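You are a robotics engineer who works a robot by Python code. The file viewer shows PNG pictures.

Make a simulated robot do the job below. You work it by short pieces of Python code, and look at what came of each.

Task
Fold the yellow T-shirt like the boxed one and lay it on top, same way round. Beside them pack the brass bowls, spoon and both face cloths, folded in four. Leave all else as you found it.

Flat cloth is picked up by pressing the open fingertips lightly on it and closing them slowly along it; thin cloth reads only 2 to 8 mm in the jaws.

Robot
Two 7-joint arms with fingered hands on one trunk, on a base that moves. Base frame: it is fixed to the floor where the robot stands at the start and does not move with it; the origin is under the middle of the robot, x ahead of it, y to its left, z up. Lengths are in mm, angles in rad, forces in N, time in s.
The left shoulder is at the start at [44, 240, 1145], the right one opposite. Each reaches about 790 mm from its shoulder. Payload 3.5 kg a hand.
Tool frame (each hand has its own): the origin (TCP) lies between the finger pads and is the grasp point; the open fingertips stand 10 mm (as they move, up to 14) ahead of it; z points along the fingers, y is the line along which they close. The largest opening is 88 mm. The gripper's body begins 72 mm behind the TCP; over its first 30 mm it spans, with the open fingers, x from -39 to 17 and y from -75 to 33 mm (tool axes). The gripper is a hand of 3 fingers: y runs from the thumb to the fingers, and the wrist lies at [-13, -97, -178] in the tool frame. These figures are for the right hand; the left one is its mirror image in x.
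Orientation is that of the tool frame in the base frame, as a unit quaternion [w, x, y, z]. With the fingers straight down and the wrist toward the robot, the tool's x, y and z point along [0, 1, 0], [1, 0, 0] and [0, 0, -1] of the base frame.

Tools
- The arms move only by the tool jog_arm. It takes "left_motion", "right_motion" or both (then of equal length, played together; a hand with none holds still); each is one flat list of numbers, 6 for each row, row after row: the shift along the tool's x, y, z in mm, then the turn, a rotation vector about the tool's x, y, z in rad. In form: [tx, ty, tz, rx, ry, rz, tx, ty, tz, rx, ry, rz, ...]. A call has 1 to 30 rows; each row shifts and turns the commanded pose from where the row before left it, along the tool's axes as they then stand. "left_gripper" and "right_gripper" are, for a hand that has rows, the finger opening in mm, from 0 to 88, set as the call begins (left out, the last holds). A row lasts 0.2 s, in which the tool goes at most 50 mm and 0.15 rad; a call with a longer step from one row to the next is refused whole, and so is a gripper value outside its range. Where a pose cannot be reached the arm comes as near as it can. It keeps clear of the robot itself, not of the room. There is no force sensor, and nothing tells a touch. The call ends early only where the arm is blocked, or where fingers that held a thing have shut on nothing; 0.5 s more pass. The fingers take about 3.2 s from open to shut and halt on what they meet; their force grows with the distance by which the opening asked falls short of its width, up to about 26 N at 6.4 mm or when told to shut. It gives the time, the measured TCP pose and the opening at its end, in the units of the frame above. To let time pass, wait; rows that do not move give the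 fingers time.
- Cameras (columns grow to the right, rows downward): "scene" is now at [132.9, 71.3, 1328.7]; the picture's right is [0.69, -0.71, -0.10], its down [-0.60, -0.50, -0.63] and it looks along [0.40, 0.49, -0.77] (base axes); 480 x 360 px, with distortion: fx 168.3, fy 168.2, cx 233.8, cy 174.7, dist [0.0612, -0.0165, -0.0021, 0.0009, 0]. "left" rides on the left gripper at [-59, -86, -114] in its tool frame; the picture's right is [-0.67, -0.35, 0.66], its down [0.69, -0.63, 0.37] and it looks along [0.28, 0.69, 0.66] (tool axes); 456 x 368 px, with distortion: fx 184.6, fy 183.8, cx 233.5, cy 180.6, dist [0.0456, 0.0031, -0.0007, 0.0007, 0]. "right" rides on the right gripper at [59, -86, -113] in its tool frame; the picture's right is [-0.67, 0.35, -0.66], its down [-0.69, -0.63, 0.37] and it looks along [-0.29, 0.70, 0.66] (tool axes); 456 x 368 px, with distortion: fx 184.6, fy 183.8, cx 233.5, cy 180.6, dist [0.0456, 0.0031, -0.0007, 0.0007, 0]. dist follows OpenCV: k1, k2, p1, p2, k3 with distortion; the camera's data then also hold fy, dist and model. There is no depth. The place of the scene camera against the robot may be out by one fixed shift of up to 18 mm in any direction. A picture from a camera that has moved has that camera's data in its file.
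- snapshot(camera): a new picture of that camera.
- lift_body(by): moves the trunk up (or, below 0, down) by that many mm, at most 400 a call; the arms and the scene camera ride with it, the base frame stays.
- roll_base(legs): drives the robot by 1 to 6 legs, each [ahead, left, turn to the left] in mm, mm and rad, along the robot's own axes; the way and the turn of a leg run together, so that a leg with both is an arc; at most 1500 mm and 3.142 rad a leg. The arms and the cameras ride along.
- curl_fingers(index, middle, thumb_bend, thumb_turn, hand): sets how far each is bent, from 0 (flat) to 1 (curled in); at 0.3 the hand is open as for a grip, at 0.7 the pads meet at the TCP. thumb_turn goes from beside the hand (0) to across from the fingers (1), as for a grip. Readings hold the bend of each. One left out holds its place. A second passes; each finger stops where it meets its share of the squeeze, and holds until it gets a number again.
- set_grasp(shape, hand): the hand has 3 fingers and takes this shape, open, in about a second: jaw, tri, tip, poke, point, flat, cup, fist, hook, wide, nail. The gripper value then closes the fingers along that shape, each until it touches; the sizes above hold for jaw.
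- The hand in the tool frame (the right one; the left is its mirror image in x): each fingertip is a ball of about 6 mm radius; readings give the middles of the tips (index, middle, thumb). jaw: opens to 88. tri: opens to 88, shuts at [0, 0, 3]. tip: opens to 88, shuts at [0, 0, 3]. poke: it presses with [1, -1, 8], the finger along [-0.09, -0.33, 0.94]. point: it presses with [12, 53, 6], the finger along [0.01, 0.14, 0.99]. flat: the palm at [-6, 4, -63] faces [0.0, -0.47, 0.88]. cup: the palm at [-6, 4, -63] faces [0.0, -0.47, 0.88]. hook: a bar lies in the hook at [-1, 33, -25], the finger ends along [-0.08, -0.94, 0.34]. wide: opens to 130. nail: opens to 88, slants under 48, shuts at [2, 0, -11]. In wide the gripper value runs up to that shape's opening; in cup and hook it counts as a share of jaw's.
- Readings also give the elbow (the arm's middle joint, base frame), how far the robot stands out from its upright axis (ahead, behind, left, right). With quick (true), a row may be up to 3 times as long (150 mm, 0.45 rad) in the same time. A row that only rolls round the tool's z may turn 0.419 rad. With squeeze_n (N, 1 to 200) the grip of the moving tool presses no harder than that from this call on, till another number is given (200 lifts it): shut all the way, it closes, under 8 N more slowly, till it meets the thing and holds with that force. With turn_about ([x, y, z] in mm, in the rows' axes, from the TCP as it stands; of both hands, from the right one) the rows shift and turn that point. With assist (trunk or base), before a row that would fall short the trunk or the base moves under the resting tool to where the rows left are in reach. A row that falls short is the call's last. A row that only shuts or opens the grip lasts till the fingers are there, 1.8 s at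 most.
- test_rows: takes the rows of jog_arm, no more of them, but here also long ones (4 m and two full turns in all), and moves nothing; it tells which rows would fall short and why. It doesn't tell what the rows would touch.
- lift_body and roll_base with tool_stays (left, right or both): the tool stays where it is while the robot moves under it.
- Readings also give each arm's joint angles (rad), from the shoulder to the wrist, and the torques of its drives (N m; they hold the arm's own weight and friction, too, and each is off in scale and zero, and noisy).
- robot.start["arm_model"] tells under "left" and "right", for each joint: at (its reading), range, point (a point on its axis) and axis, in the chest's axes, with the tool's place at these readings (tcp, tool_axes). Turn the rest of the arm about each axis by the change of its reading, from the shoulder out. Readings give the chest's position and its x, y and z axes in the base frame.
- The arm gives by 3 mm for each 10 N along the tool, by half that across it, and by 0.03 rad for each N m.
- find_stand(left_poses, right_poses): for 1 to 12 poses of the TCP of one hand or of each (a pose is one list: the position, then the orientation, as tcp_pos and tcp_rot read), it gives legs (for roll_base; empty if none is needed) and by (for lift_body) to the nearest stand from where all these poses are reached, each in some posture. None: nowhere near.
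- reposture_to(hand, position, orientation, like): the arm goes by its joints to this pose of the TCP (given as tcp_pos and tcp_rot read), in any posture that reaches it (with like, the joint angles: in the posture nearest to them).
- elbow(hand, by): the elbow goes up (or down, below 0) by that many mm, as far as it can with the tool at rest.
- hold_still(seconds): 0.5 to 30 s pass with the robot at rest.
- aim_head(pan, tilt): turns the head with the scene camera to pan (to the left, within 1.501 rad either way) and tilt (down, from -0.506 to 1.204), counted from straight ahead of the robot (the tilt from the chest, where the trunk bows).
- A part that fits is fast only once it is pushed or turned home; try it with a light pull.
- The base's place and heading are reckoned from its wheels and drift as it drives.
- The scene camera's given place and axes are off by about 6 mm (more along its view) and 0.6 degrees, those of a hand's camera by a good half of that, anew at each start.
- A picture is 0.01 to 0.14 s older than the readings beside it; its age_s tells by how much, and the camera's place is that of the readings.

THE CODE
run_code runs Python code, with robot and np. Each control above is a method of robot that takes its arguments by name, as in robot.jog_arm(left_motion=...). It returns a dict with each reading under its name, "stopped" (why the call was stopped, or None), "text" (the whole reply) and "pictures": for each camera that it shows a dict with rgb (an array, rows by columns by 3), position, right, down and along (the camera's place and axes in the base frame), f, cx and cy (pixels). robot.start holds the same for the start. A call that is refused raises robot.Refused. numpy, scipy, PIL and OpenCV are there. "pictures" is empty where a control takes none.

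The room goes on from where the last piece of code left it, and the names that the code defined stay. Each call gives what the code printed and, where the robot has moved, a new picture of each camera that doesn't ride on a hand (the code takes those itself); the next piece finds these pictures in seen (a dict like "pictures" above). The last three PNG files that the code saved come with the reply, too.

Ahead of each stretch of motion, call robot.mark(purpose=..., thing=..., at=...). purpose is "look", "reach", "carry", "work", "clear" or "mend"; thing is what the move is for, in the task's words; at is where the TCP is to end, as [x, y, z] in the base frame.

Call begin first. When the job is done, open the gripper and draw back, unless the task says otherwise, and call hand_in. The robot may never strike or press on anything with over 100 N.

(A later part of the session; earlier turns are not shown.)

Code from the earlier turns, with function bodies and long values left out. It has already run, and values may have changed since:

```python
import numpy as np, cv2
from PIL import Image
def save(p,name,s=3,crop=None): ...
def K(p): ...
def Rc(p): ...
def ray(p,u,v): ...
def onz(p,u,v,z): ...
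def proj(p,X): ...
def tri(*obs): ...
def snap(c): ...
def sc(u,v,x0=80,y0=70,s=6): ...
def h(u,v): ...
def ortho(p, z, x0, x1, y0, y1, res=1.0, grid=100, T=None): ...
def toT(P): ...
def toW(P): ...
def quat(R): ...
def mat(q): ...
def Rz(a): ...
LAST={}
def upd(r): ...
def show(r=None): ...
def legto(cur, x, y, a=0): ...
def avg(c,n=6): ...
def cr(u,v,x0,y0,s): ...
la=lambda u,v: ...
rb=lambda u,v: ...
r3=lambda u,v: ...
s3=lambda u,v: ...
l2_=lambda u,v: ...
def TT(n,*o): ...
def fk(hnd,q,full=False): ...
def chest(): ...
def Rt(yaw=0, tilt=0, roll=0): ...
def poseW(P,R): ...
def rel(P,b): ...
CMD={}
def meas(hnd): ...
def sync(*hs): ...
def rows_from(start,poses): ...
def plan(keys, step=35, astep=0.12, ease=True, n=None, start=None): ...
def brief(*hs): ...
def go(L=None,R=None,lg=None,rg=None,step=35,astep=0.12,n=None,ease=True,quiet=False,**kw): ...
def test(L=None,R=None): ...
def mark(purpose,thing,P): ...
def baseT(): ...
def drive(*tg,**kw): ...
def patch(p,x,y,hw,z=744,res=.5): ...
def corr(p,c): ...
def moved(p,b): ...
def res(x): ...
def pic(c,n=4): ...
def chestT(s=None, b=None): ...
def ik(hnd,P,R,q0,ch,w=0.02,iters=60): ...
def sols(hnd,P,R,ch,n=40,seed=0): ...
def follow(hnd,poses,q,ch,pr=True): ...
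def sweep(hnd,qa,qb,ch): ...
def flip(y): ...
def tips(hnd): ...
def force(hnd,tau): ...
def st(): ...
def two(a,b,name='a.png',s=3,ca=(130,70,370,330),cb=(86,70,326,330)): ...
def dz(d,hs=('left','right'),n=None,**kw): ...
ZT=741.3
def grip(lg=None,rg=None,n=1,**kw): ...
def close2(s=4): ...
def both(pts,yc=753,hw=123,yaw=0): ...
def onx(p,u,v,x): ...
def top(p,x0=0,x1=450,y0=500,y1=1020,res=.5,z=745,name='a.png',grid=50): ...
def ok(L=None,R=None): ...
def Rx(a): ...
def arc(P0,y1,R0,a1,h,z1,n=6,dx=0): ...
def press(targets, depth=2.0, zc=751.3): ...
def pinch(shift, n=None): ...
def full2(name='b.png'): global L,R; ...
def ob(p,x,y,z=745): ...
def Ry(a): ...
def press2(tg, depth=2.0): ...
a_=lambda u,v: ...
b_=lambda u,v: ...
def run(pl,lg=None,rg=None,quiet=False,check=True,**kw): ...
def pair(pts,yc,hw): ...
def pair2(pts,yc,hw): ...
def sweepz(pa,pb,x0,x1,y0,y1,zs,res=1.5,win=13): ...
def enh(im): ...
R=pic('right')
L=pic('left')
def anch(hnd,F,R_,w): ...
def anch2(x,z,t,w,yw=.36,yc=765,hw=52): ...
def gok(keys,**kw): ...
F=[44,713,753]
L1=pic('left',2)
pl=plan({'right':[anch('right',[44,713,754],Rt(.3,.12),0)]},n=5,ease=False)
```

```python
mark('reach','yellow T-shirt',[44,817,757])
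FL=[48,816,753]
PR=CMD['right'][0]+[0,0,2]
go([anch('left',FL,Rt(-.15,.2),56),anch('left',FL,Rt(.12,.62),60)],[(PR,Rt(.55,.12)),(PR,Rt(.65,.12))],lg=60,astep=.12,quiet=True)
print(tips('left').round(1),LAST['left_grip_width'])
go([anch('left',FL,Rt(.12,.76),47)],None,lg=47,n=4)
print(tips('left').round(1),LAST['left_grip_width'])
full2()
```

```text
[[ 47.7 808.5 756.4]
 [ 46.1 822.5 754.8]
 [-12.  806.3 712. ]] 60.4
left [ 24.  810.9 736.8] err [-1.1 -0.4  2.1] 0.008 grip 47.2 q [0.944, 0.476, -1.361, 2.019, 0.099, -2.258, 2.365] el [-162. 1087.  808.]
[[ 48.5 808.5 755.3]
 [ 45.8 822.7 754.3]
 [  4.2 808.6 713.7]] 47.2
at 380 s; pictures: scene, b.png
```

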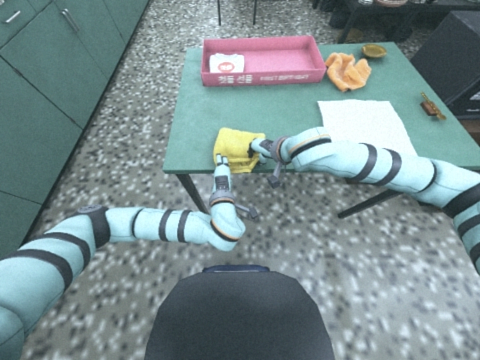

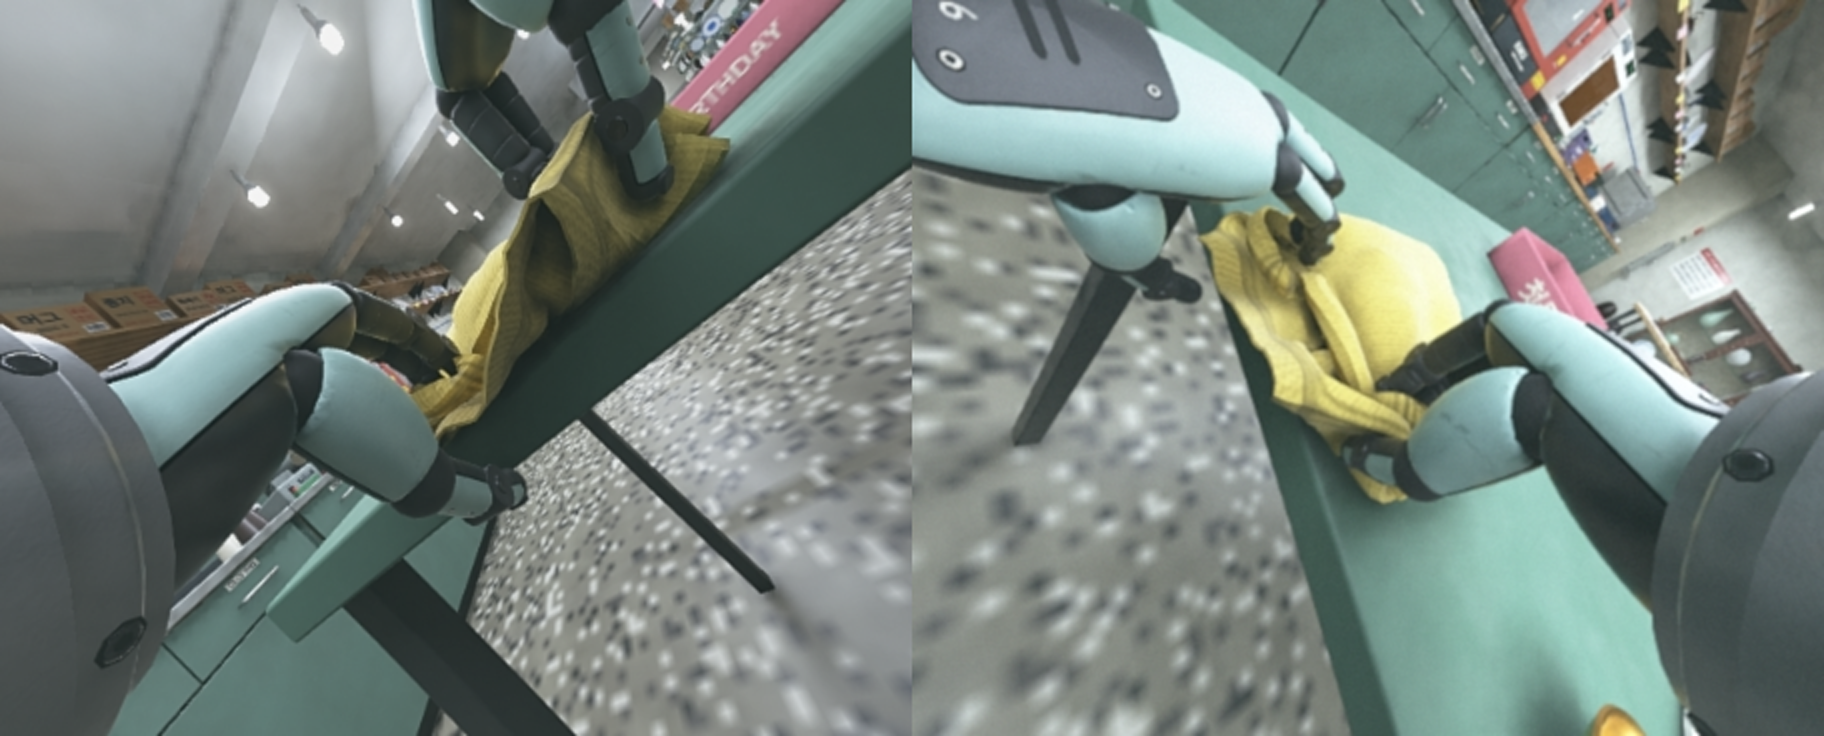

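```python
TT('Ltip',(L,220,218.5),(R,144,118))
TT('Rtip',(L,264,97),(R,181,201))
two(L,R,'a.png',s=7,ca=(190,150,300,260),cb=(100,80,210,190))
for uv in ((144,118),(150,135),(154,150),(165,170)): print(toT(onz(R,*uv,746)).round(1))
for uv in ((152,147),(165,185),(218,367)): print('edge',toT(onz(R,*uv,ZT)).round(1))
```

```text
Ltip [  2.1 810.8 743.6] [1.0, 1.0]
Rtip [-10.2 729.  772.3] [3.7, 3.7]
[  0.3 809.7 746. ]
[  0.6 793.  746. ]
[ -0.2 778.6 746. ]
[  3.6 760.5 746. ]
edge [  2.  784.6 741.3]
edge [  2.7 749.5 741.3]
edge [  1.6 626.7 741.3]
at 380 s; pictures: a.png
```

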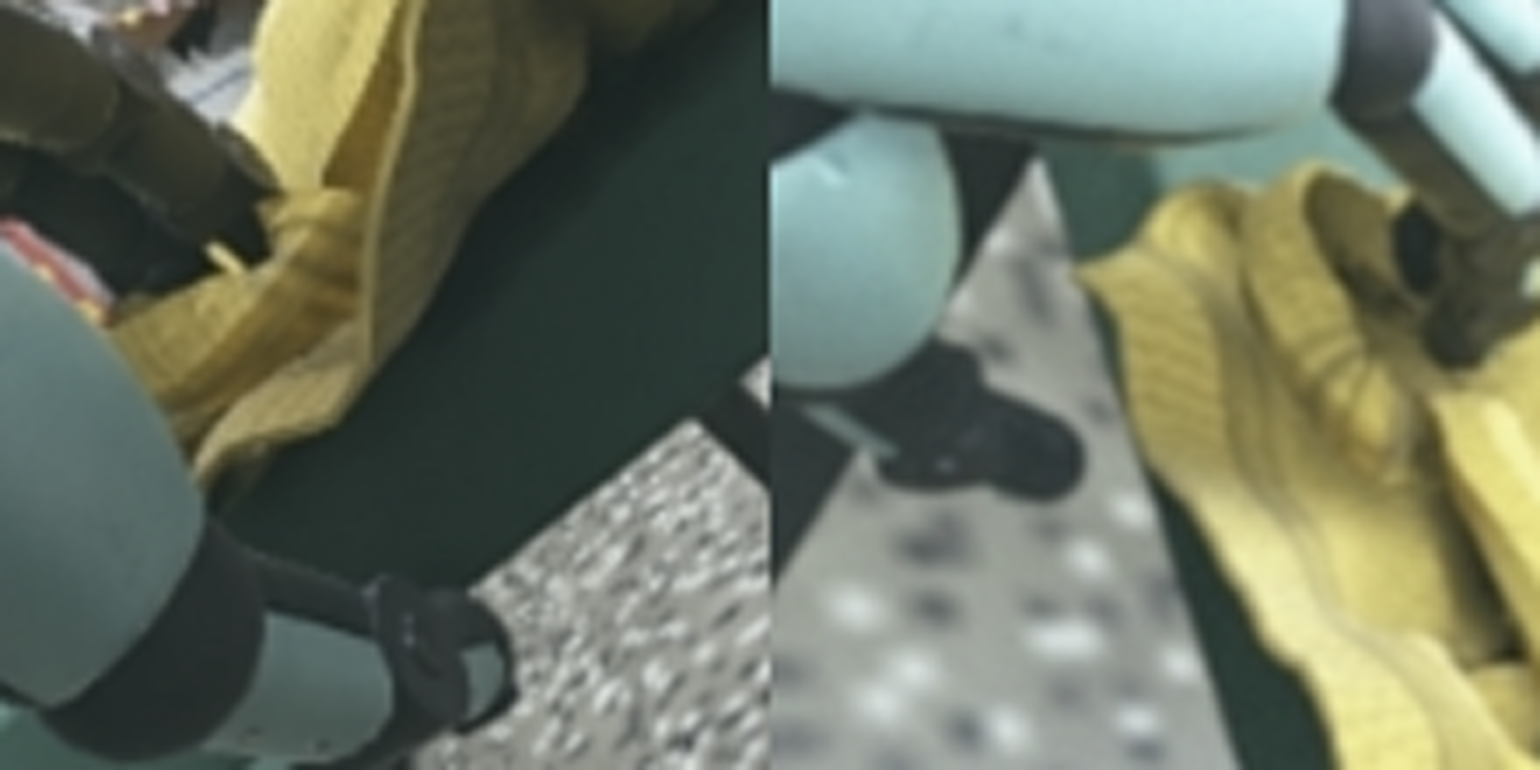

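```python
FL=[38,816,753]
go([anch('left',FL,Rt(.14,.78),37)],None,lg=37,n=5,quiet=True)
print(tips('left').round(1),LAST['left_grip_width'])
go([anch('left',FL,Rt(.14,.5),27),anch('left',FL,Rt(.1,.18),24)],None,lg=24,n=6,quiet=True)
print(tips('left').round(1),LAST['left_grip_width'])
R1=pic('right',2)
pl=plan({'left':[anch('left',[42,816,754],Rt(-.25,.12),2)]},n=5,ease=False); pl['left']+=[pl['left'][-1]]*3
run(pl,0,None,quiet=True)
print(tips('left').round(1),LAST['left_grip_width'])
full2(); two(R1,R,'a.png',s=5,ca=(70,50,250,260),cb=(70,50,250,260))
```

```text
[[ 41.1 808.2 755.3]
 [ 36.7 822.  755.5]
 [  3.2 807.8 720.5]] 37.4
[[ 32.4 807.8 755.6]
 [ 31.8 821.5 755.4]
 [  8.4 809.5 751.5]] 15.2
[[ 42.8 808.7 758.2]
 [ 42.1 822.3 756.7]
 [ 29.8 813.9 757.3]] 4.2
at 387 s; pictures: scene, b.png, a.png
```

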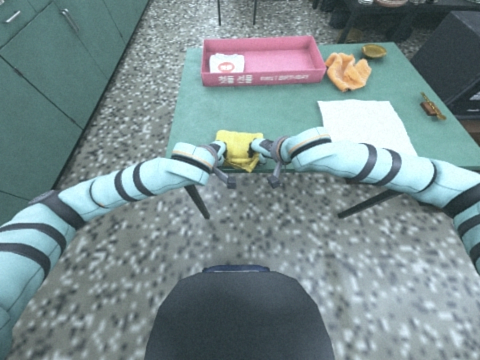

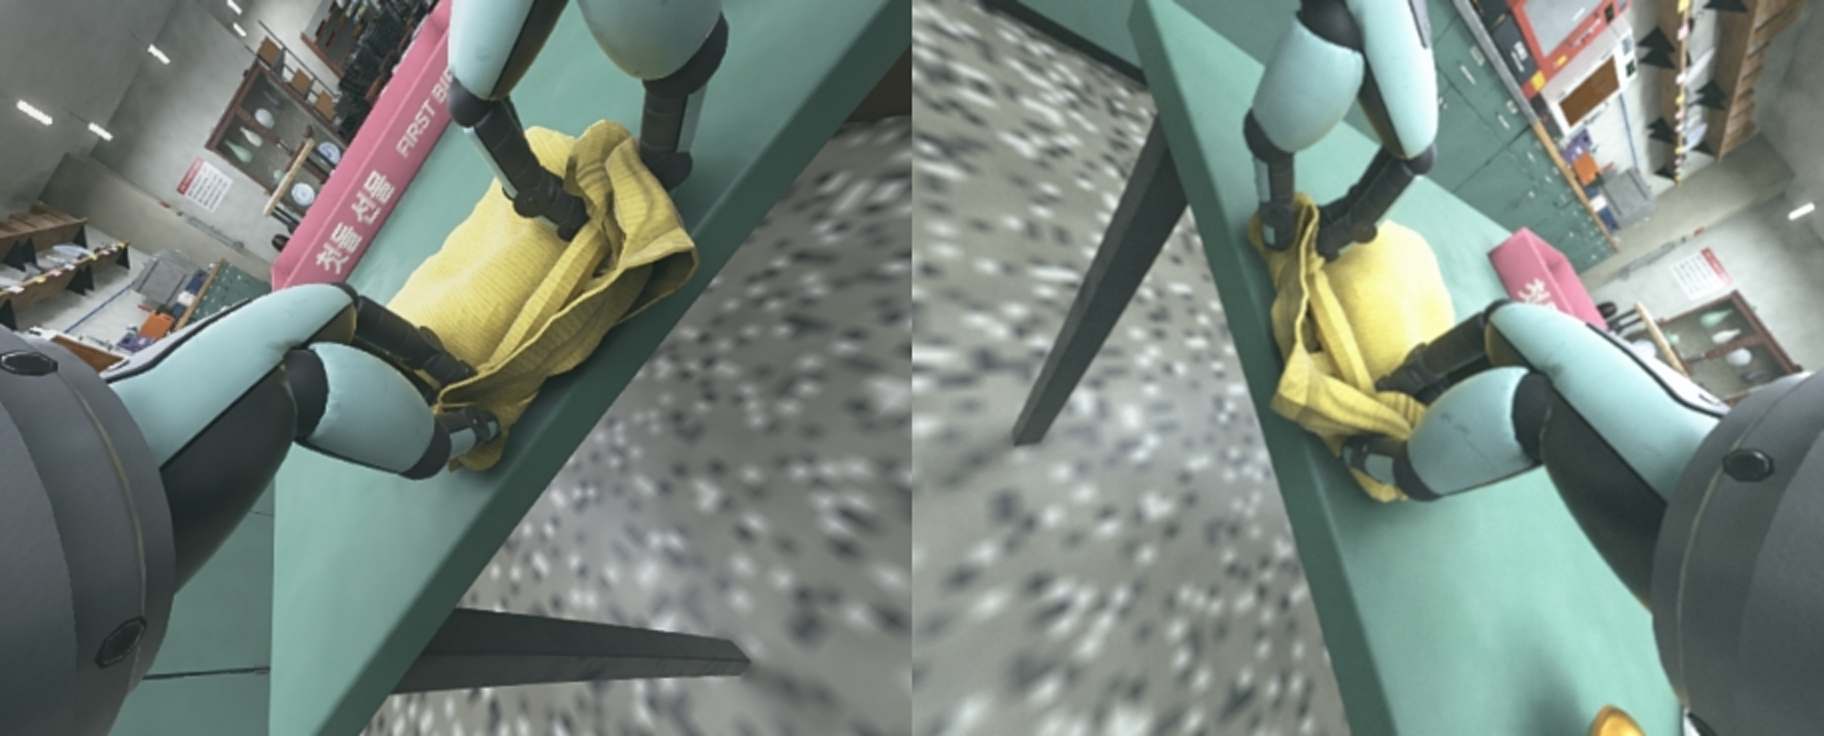

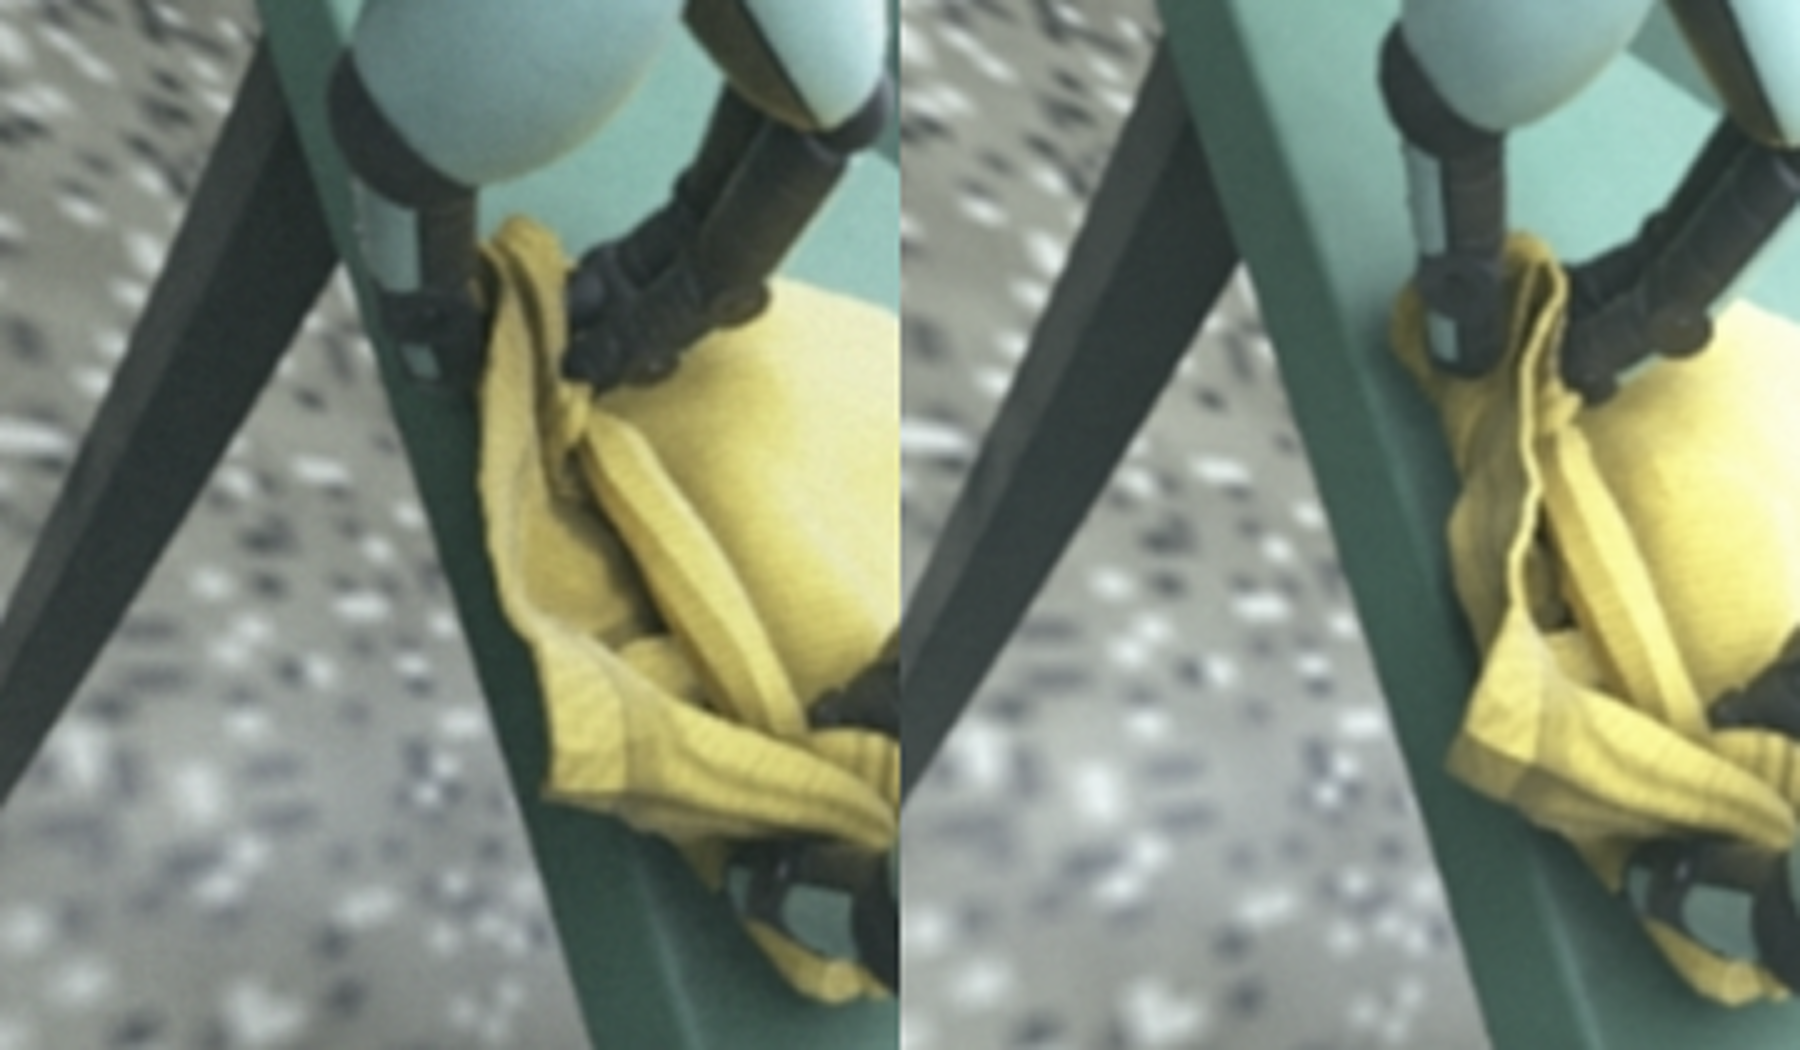

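```python
print(CMD['left'][0],CMD['right'][0])
mark('carry','yellow T-shirt',[500,850,900])
Lk,Rk=pair([(45,795,.12,.42),(85,850,.1,.42),(135,885,.08,.42),(170,915,.08,.42)],765,52)
go(Lk,Rk,step=16)
full2()
S=pic('scene',4); save(S,'a.png',6,(170,40,310,170))
```

```text
[ 34.4468 815.8645 755.9419] [ 37.3979 713.0512 758.0616]
left [169.5 816.8 915.9] err [-0.5 -0.2  0.9] 0.002 grip 2.4 q [1.466, 0.648, -0.693, 1.644, 1.384, -1.773, 1.171] el [ -67. 1093.  970.]
right [169.7 713.3 916.3] err [-0.3  0.3  1.3] 0.008 grip 7.2 q [1.515, 0.773, -0.808, 1.682, 1.429, -1.653, 1.175] el [-69. 427. 996.]
at 391 s; pictures: scene, b.png, a.png
```

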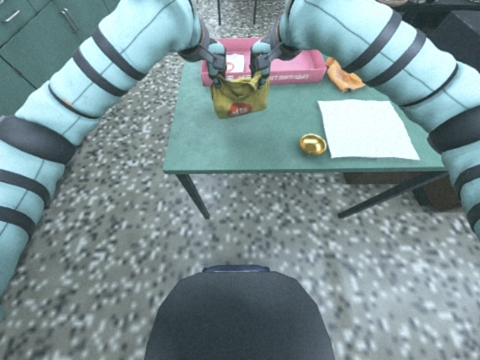

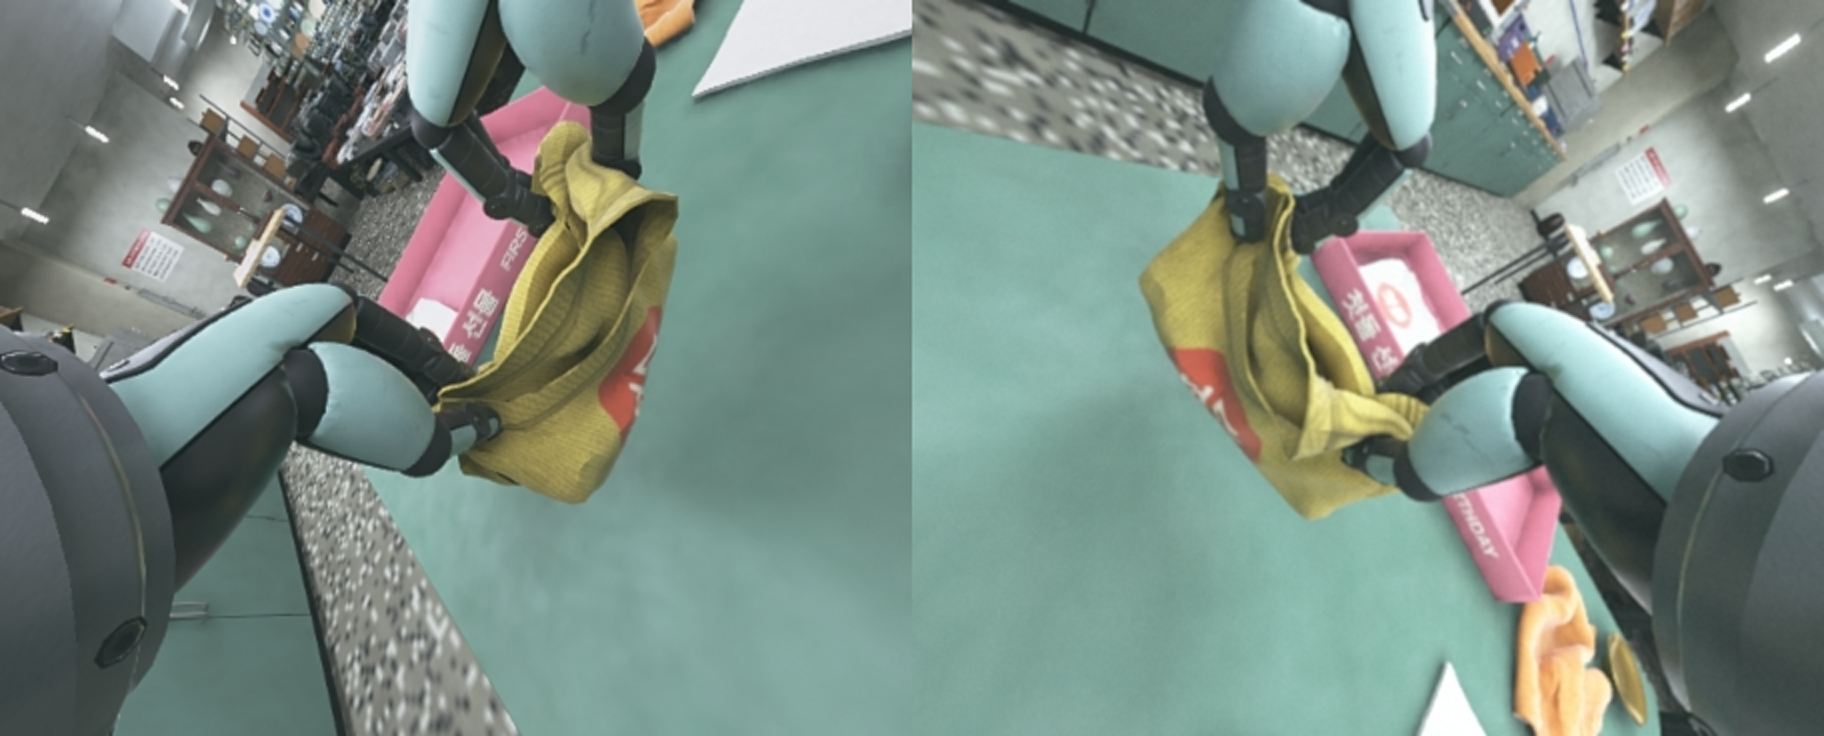

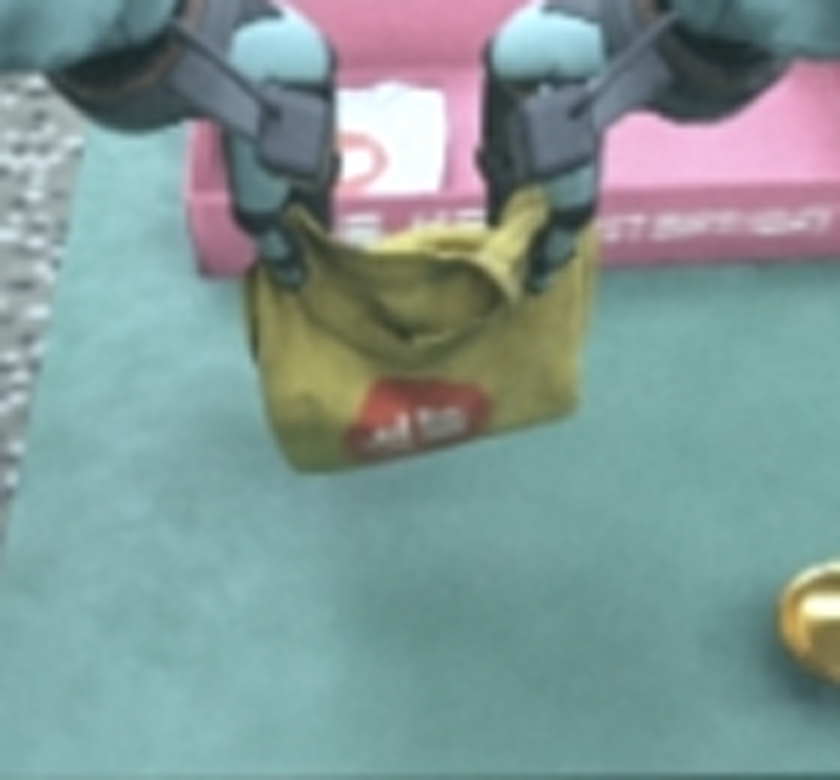

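```python
TT('LB',(L,290,251),(R,114,140),(S,220,118.3))
TT('RB',(R,200,258.5),(S,265.8,108.3))
TT('collarR',(L,339,99),(R,193,229))
TT('print',(L,322,190),(R,152,205),(S,240,111))
for s_,bx in ((-224,-235),(-180,-235),(-140,-235)):
    ch=chestT(s_,(bx,797,0)); q=np.array(LAST['left_joint angles']); print(s_,ch[0].round())
    Lk,Rk=pair([(400,940,.1,.42),(450,910,0.05,.42),(500,850,0.05,.42),(560,790,0.15,.42),(590,785,.3,.42),(605,820,.5,.42)],797,52)
    follow('left',Lk,q,ch)
```

```text
LB [156.5 824.6 827.1] [5.8, 9.7, 15.5]
RB [200.8 667.5 809.4] [1.6, 1.6]
collarR [127.7 718.  922.5] [1.6, 1.6]
print [161.6 753.8 832.5] [4.3, 2.4, 2.0]
-224 [-115.  797.  894.]
  left [400 849 940] [ 1.99  0.79 -0.59  1.69  1.88 -2.22  1.47] 0.0 0.0 [ 236. 1110.  923.]
  left [450 849 910] [ 1.93  0.69 -0.54  1.48  1.73 -2.14  1.26] 0.0 0.0 [ 243. 1088.  899.]
  left [500 849 850] [ 1.83  0.61 -0.52  1.33  1.48 -1.93  1.01] 0.4 0.001 [ 244. 1073.  862.]
  left [560 849 790] [ 1.77  0.54 -0.54  1.14  1.2  -1.57  0.73] 0.0 0.0 [ 242. 1058.  835.]
  left [590 849 785] [ 1.74  0.53 -0.57  1.11  1.02 -1.34  0.63] 0.1 0.001 [ 241. 1057.  827.]
  left [605 849 820] [ 1.73  0.56 -0.58  1.18  0.85 -1.19  0.64] 0.2 0.001 [ 240. 1066.  826.]
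-180 [-136.  797.  943.]
  left [400 849 940] [ 1.8   0.76 -0.6   1.71  1.72 -2.09  1.37] 0.0 0.0 [ 215. 1116.  939.]
  left [450 849 910] [ 1.76  0.66 -0.57  1.48  1.59 -1.98  1.15] 0.0 0.0 [ 220. 1093.  921.]
  left [500 849 850] [ 1.7   0.58 -0.57  1.27  1.38 -1.75  0.9 ] 0.0 0.0 [ 220. 1074.  893.]
  left [560 849 790] [ 1.67  0.49 -0.61  1.01  1.13 -1.36  0.62] 0.0 0.0 [ 219. 1051.  875.]
  left [590 849 785] [ 1.66  0.47 -0.64  0.95  0.97 -1.13  0.54] 0.1 0.001 [ 218. 1047.  869.]
  left [605 849 820] [ 1.64  0.5  -0.65  1.04  0.78 -1.    0.58] 0.2 0.001 [ 217. 1058.  867.]
-140 [-155.  797.  988.]
  left [400 849 940] [ 1.64  0.72 -0.63  1.7   1.57 -1.95  1.27] 0.3 0.0 [ 193. 1120.  957.]
  left [450 849 910] [ 1.63  0.63 -0.62  1.44  1.47 -1.82  1.05] 0.0 0.0 [ 198. 1095.  946.]
  left [500 849 850] [ 1.6   0.53 -0.63  1.18  1.29 -1.58  0.8 ] 0.0 0.0 [ 199. 1071.  925.]
  left [560 849 790] [ 1.61  0.41 -0.67  0.82  1.09 -1.16  0.49] 0.0 0.0 [ 200. 1034.  917.]
  left [590 849 785] [ 1.62  0.38 -0.7   0.72  0.96 -0.91  0.4 ] 0.2 0.001 [ 199. 1025.  915.]
  left [605 849 820] [ 1.59  0.43 -0.72  0.85  0.74 -0.79  0.51] 0.3 0.001 [ 198. 1041.  910.]
at 391 s; pictures: none, as the robot has not moved
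```

```python
mark('carry','yellow T-shirt',[450,852,935])
go([([222,826,950],Rt(-.42,.08))],[([210,721,938],Rt(.42,.08))],step=16,quiet=True)
upd(robot.lift_body(by=-38,tool_stays='both')); sync()
drive((-240,797,0)); brief()
full2()
S=pic('scene',4); save(S,'a.png',6,(170,0,310,130))
```

```text
base [-235.855  797.407    0.004] None
left [451.2 853.4 950. ] err [0. 0. 0.] 0.0 grip 2.4 q [1.707, 0.642, -0.602, 1.415, 1.518, -1.845, 1.063] el [ 194. 1098.  973.]
right [439.4 750.  938.2] err [0. 0. 0.] 0.0 grip 7.2 q [1.728, 0.749, -0.747, 1.51, 1.564, -1.733, 1.119] el [192. 479. 986.]
at 398 s; pictures: scene, b.png, a.png
```

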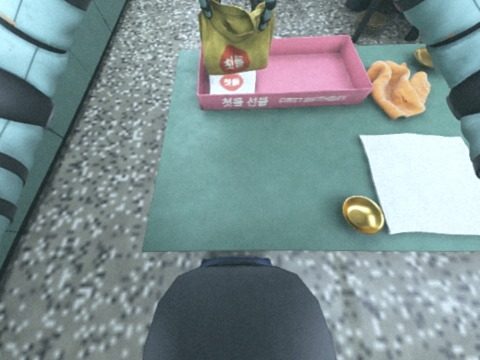

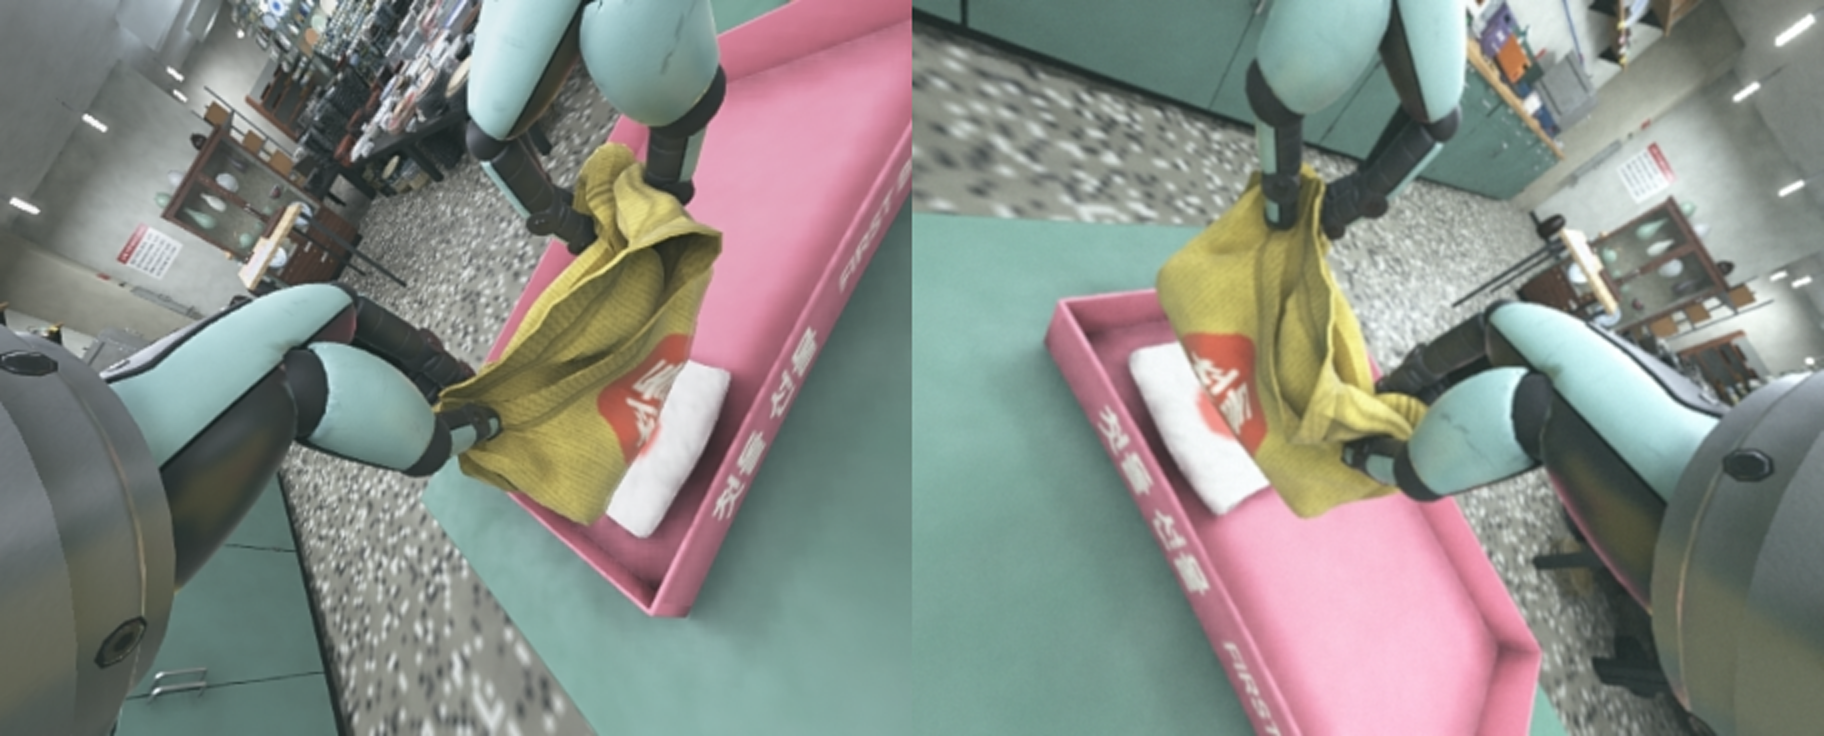

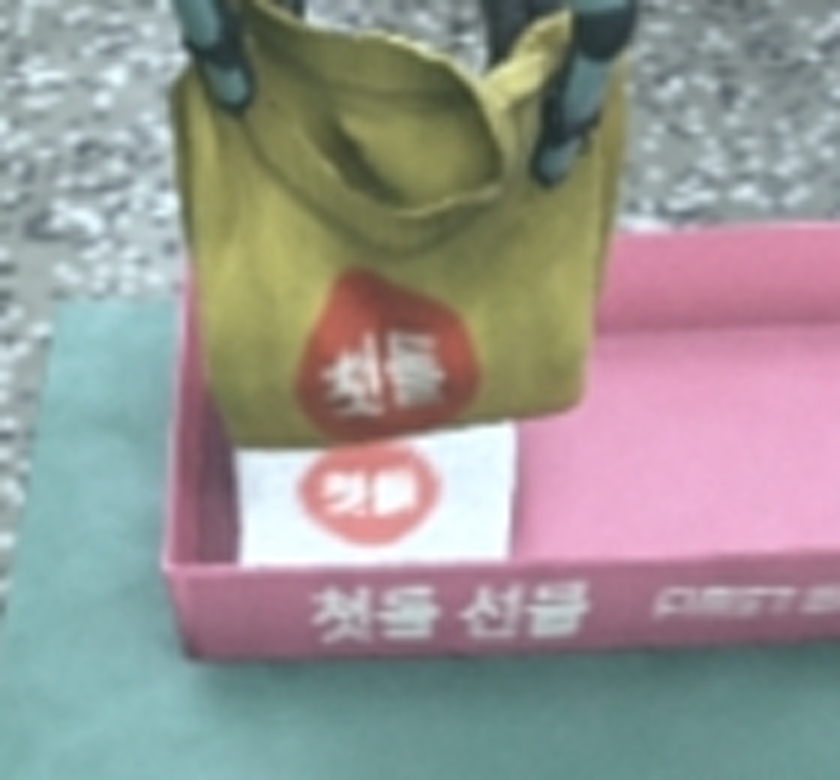

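```python
TT('wLnear',(L,320,267),(R,109.5,177))
TT('wRnear',(L,363.5,186),(R,155,256))
TT('rimNL',(L,327,307),(R,74,150.5))
TT('yRB',(R,198,258),(S,170+578/6,405/6))
TT('yLB',(L,295,262),(S,170+235/6,445/6))
TT('printtop',(L,300,198),(R,171,172),(S,170+352/6,270/6))
a=top(L,380,520,700,900,.3,z=756,grid=25,name=None);b=top(R,380,520,700,900,.3,z=756,grid=25,name=None)
Image.fromarray(np.hstack([a,b])).save('a.png')
```

```text
wLnear [453.4 873.6 746.3] [1.4, 1.4]
wRnear [457.1 733.7 743.3] [3.0, 3.0]
rimNL [413.2 900.8 790. ] [2.6, 2.6]
yRB [467.6 710.  829.3] [1.9, 1.9]
yLB [446.2 870.2 828.4] [6.1, 6.1]
printtop [439.9 810.5 897.8] [3.3, 2.4, 1.0]
at 398 s; pictures: a.png
```

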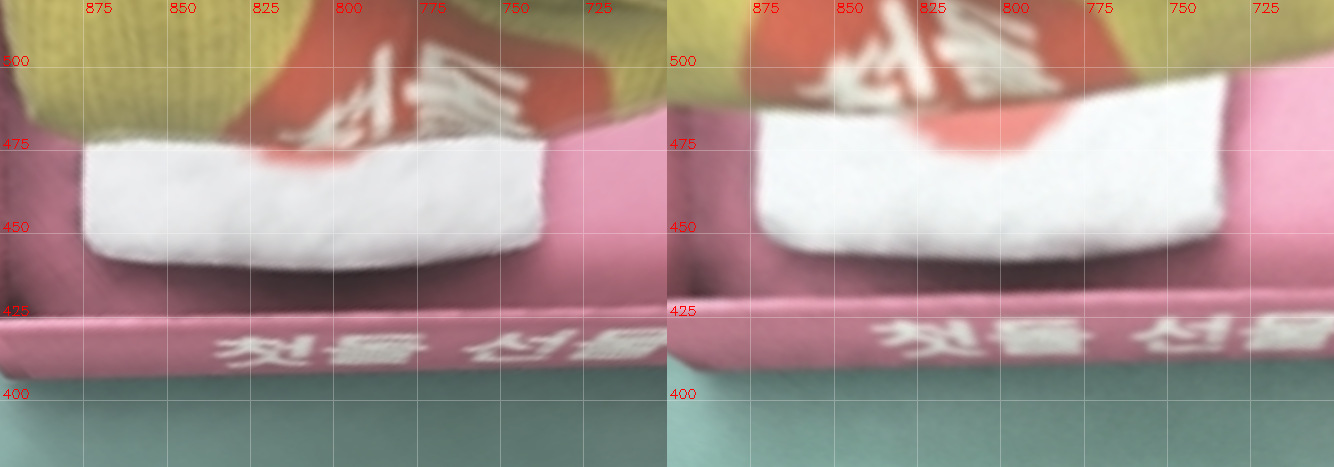

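```python
mark('carry','yellow T-shirt',[560,867,790])
Lk=[([x,867,z],Rt(-.42,t)) for x,z,t in [(450,905,.02),(463,876,0.0),(505,848,0.02),(543,815,.08)]]
Rk=[([x,764,z],Rt(.42,t)) for x,z,t in [(432,893,.02),(448,864,0.0),(492,838,0.02),(530,810,.08)]]
go(Lk,Rk,step=14)
full2()
S=pic('scene',4); save(S,'a.png',8,(180,20,290,120))
```

```text
left [541.8 866.6 816.1] err [-1.2 -0.4  1.1] 0.005 grip 2.4 q [1.614, 0.471, -0.63, 0.916, 1.225, -1.33, 0.557] el [ 193. 1058.  928.]
right [529.5 763.6 811. ] err [-0.5 -0.4  1. ] 0.002 grip 7.2 q [1.641, 0.504, -0.796, 0.995, 1.264, -1.286, 0.695] el [198. 540. 935.]
at 402 s; pictures: scene, b.png, a.png
```

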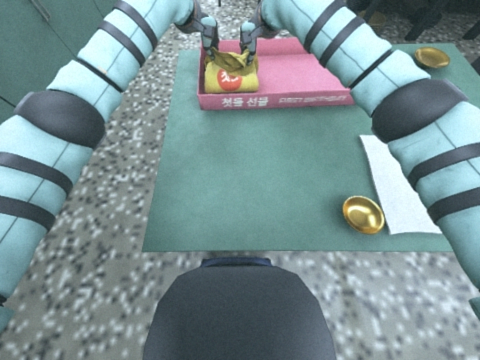

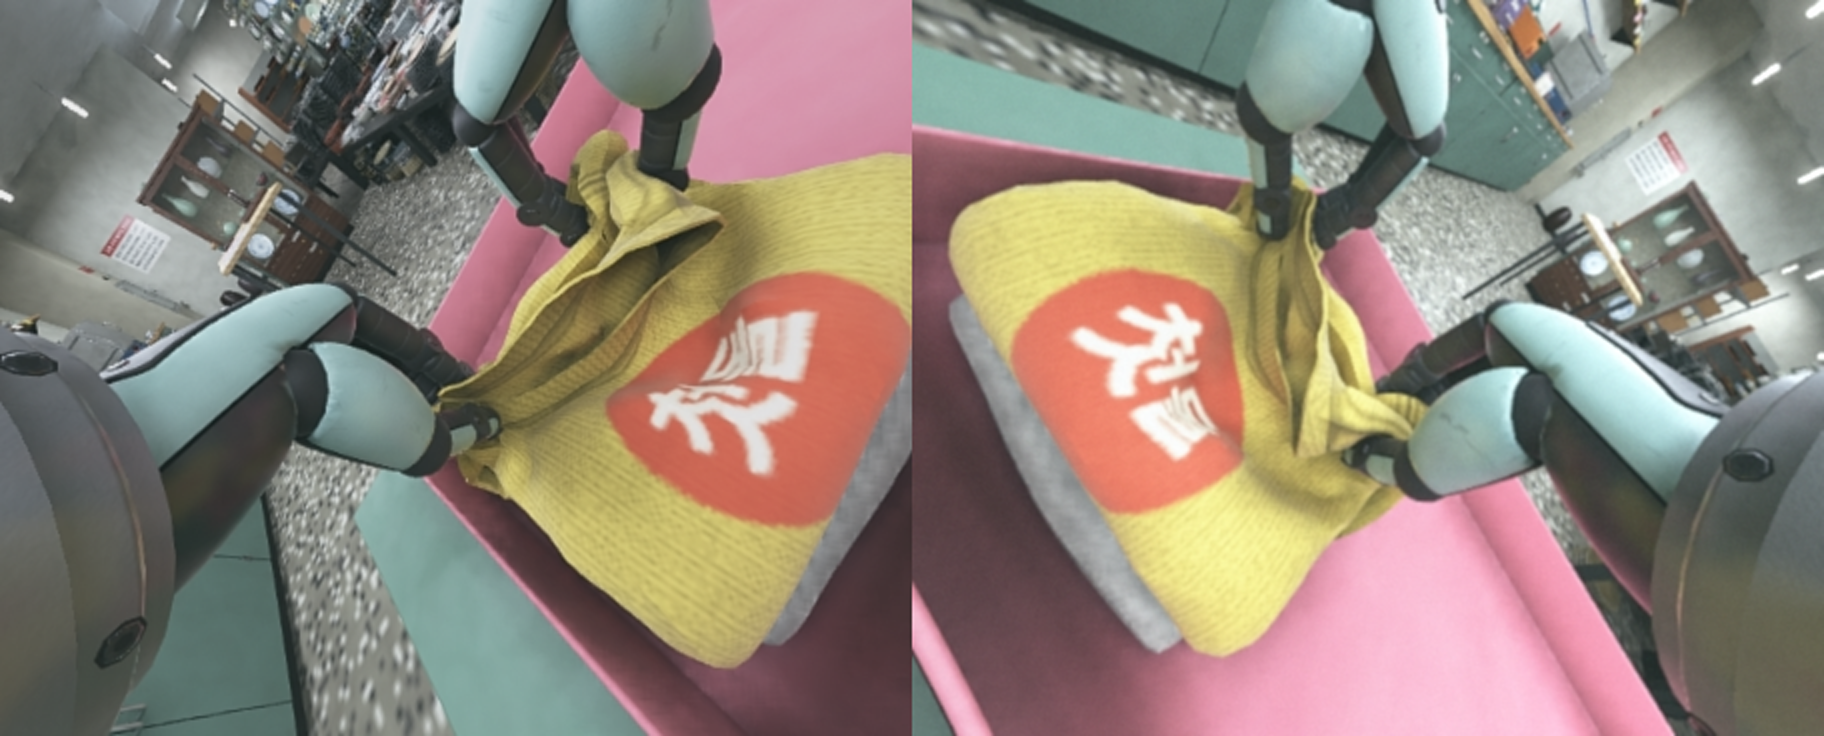

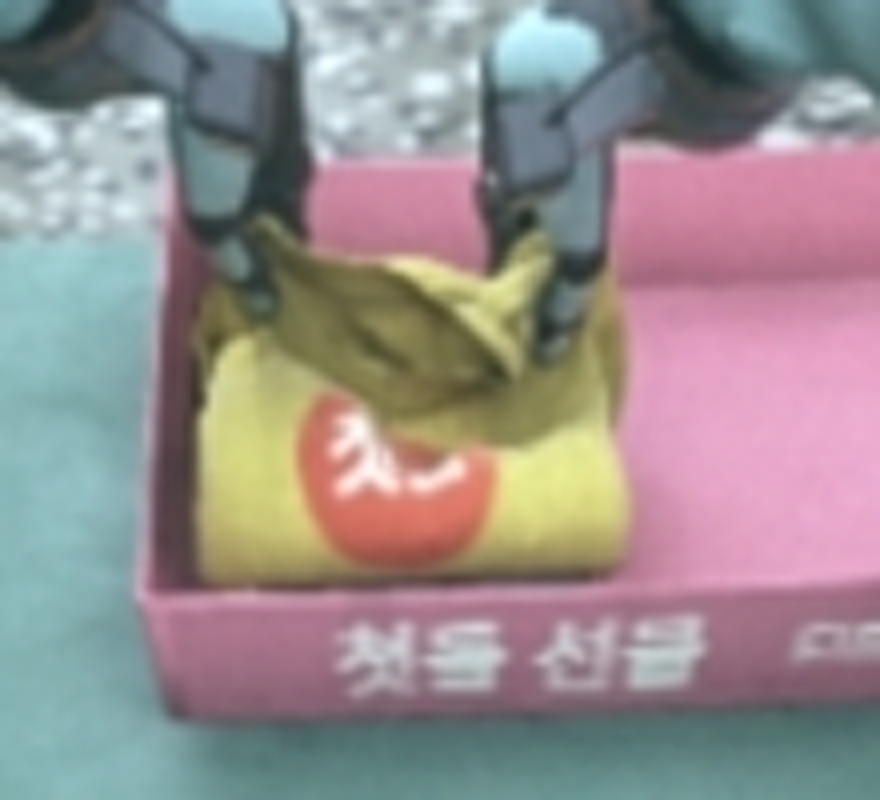

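```python
TT('printbot',(L,437,215),(R,72,220))
TT('printL',(L,375,261),(R,80,138))
TT('printR',(L,410,136),(R,130,256))
TT('cornerL',(L,365,333),(R,20,112))
TT('wL',(L,388,322),(R,20,154))
print(toT(onz(R,124,325,746)),toT(onz(R,150,328,770)))
a=top(L,400,600,700,910,.3,z=772,grid=25,name=None);b=top(R,400,600,700,910,.3,z=772,grid=25,name=None)
Image.fromarray(np.hstack([a,b])).save('a.png')
```

```text
printbot [447.  808.6 780. ] [1.9, 1.9]
printL [456.1 844.6 809.1] [5.3, 5.3]
printR [463.7 773.4 794.4] [3.2, 3.2]
cornerL [450.4 880.  780.8] [2.2, 2.2]
wL [449.2 873.7 742. ] [1.8, 1.8]
[455.6015 732.9575 746.    ] [460.7198 726.4302 770.    ]
at 402 s; pictures: a.png
```

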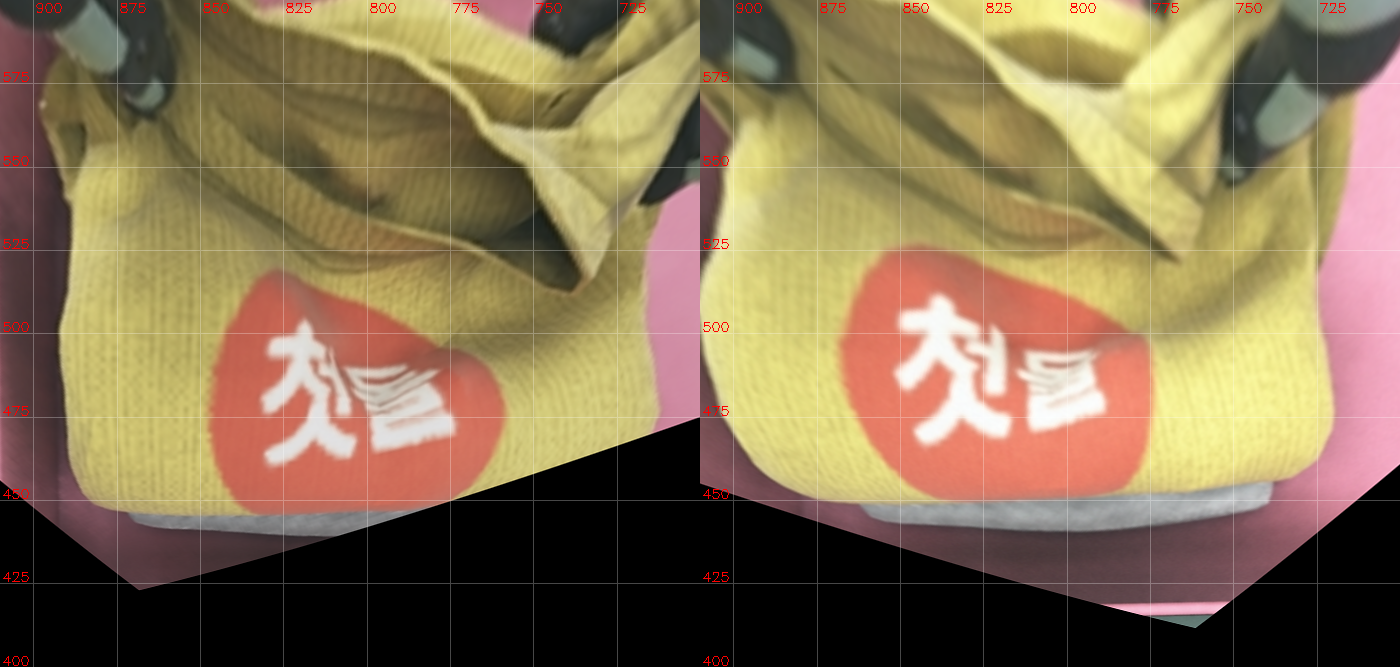

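```python
Lk=[([x,866,z],Rt(-.42,t)) for x,z,t in [(558,800,.12),(568,786,.18)]]
Rk=[([x,764,z],Rt(.42,t)) for x,z,t in [(545,797,.12),(555,784,.18)]]
go(Lk,Rk,step=9); st()
full2()
S=pic('scene',4); save(S,'a.png',8,(180,20,290,120))
```

```text
left [567.  865.3 787.7] err [-1.  -0.7  1.7] 0.004 grip 2.4 q [1.587, 0.431, -0.635, 0.803, 1.129, -1.08, 0.412] el [ 191. 1048.  916.]
right [553.3 763.6 785.7] err [-1.7 -0.4  1.7] 0.003 grip 7.4 q [1.6, 0.469, -0.799, 0.906, 1.15, -1.066, 0.588] el [196. 546. 920.]
left [567.  865.3 787.7] err [-1.  -0.7  1.7] g 2.4 tipz [785.9 786.6 787.5] tau [16.58, 5.36, 3.22, 3.78, -0.1, 0.25] bend [0.66, 0.71, 0.7, 1.0]
right [553.3 763.6 785.7] err [-1.7 -0.4  1.7] g 7.4 tipz [784.5 784.4 782.2] tau [14.39, 5.27, 3.16, 2.46, -0.16, 0.22] bend [0.68, 0.68, 0.67, 1.0]
at 405 s; pictures: scene, b.png, a.png
```

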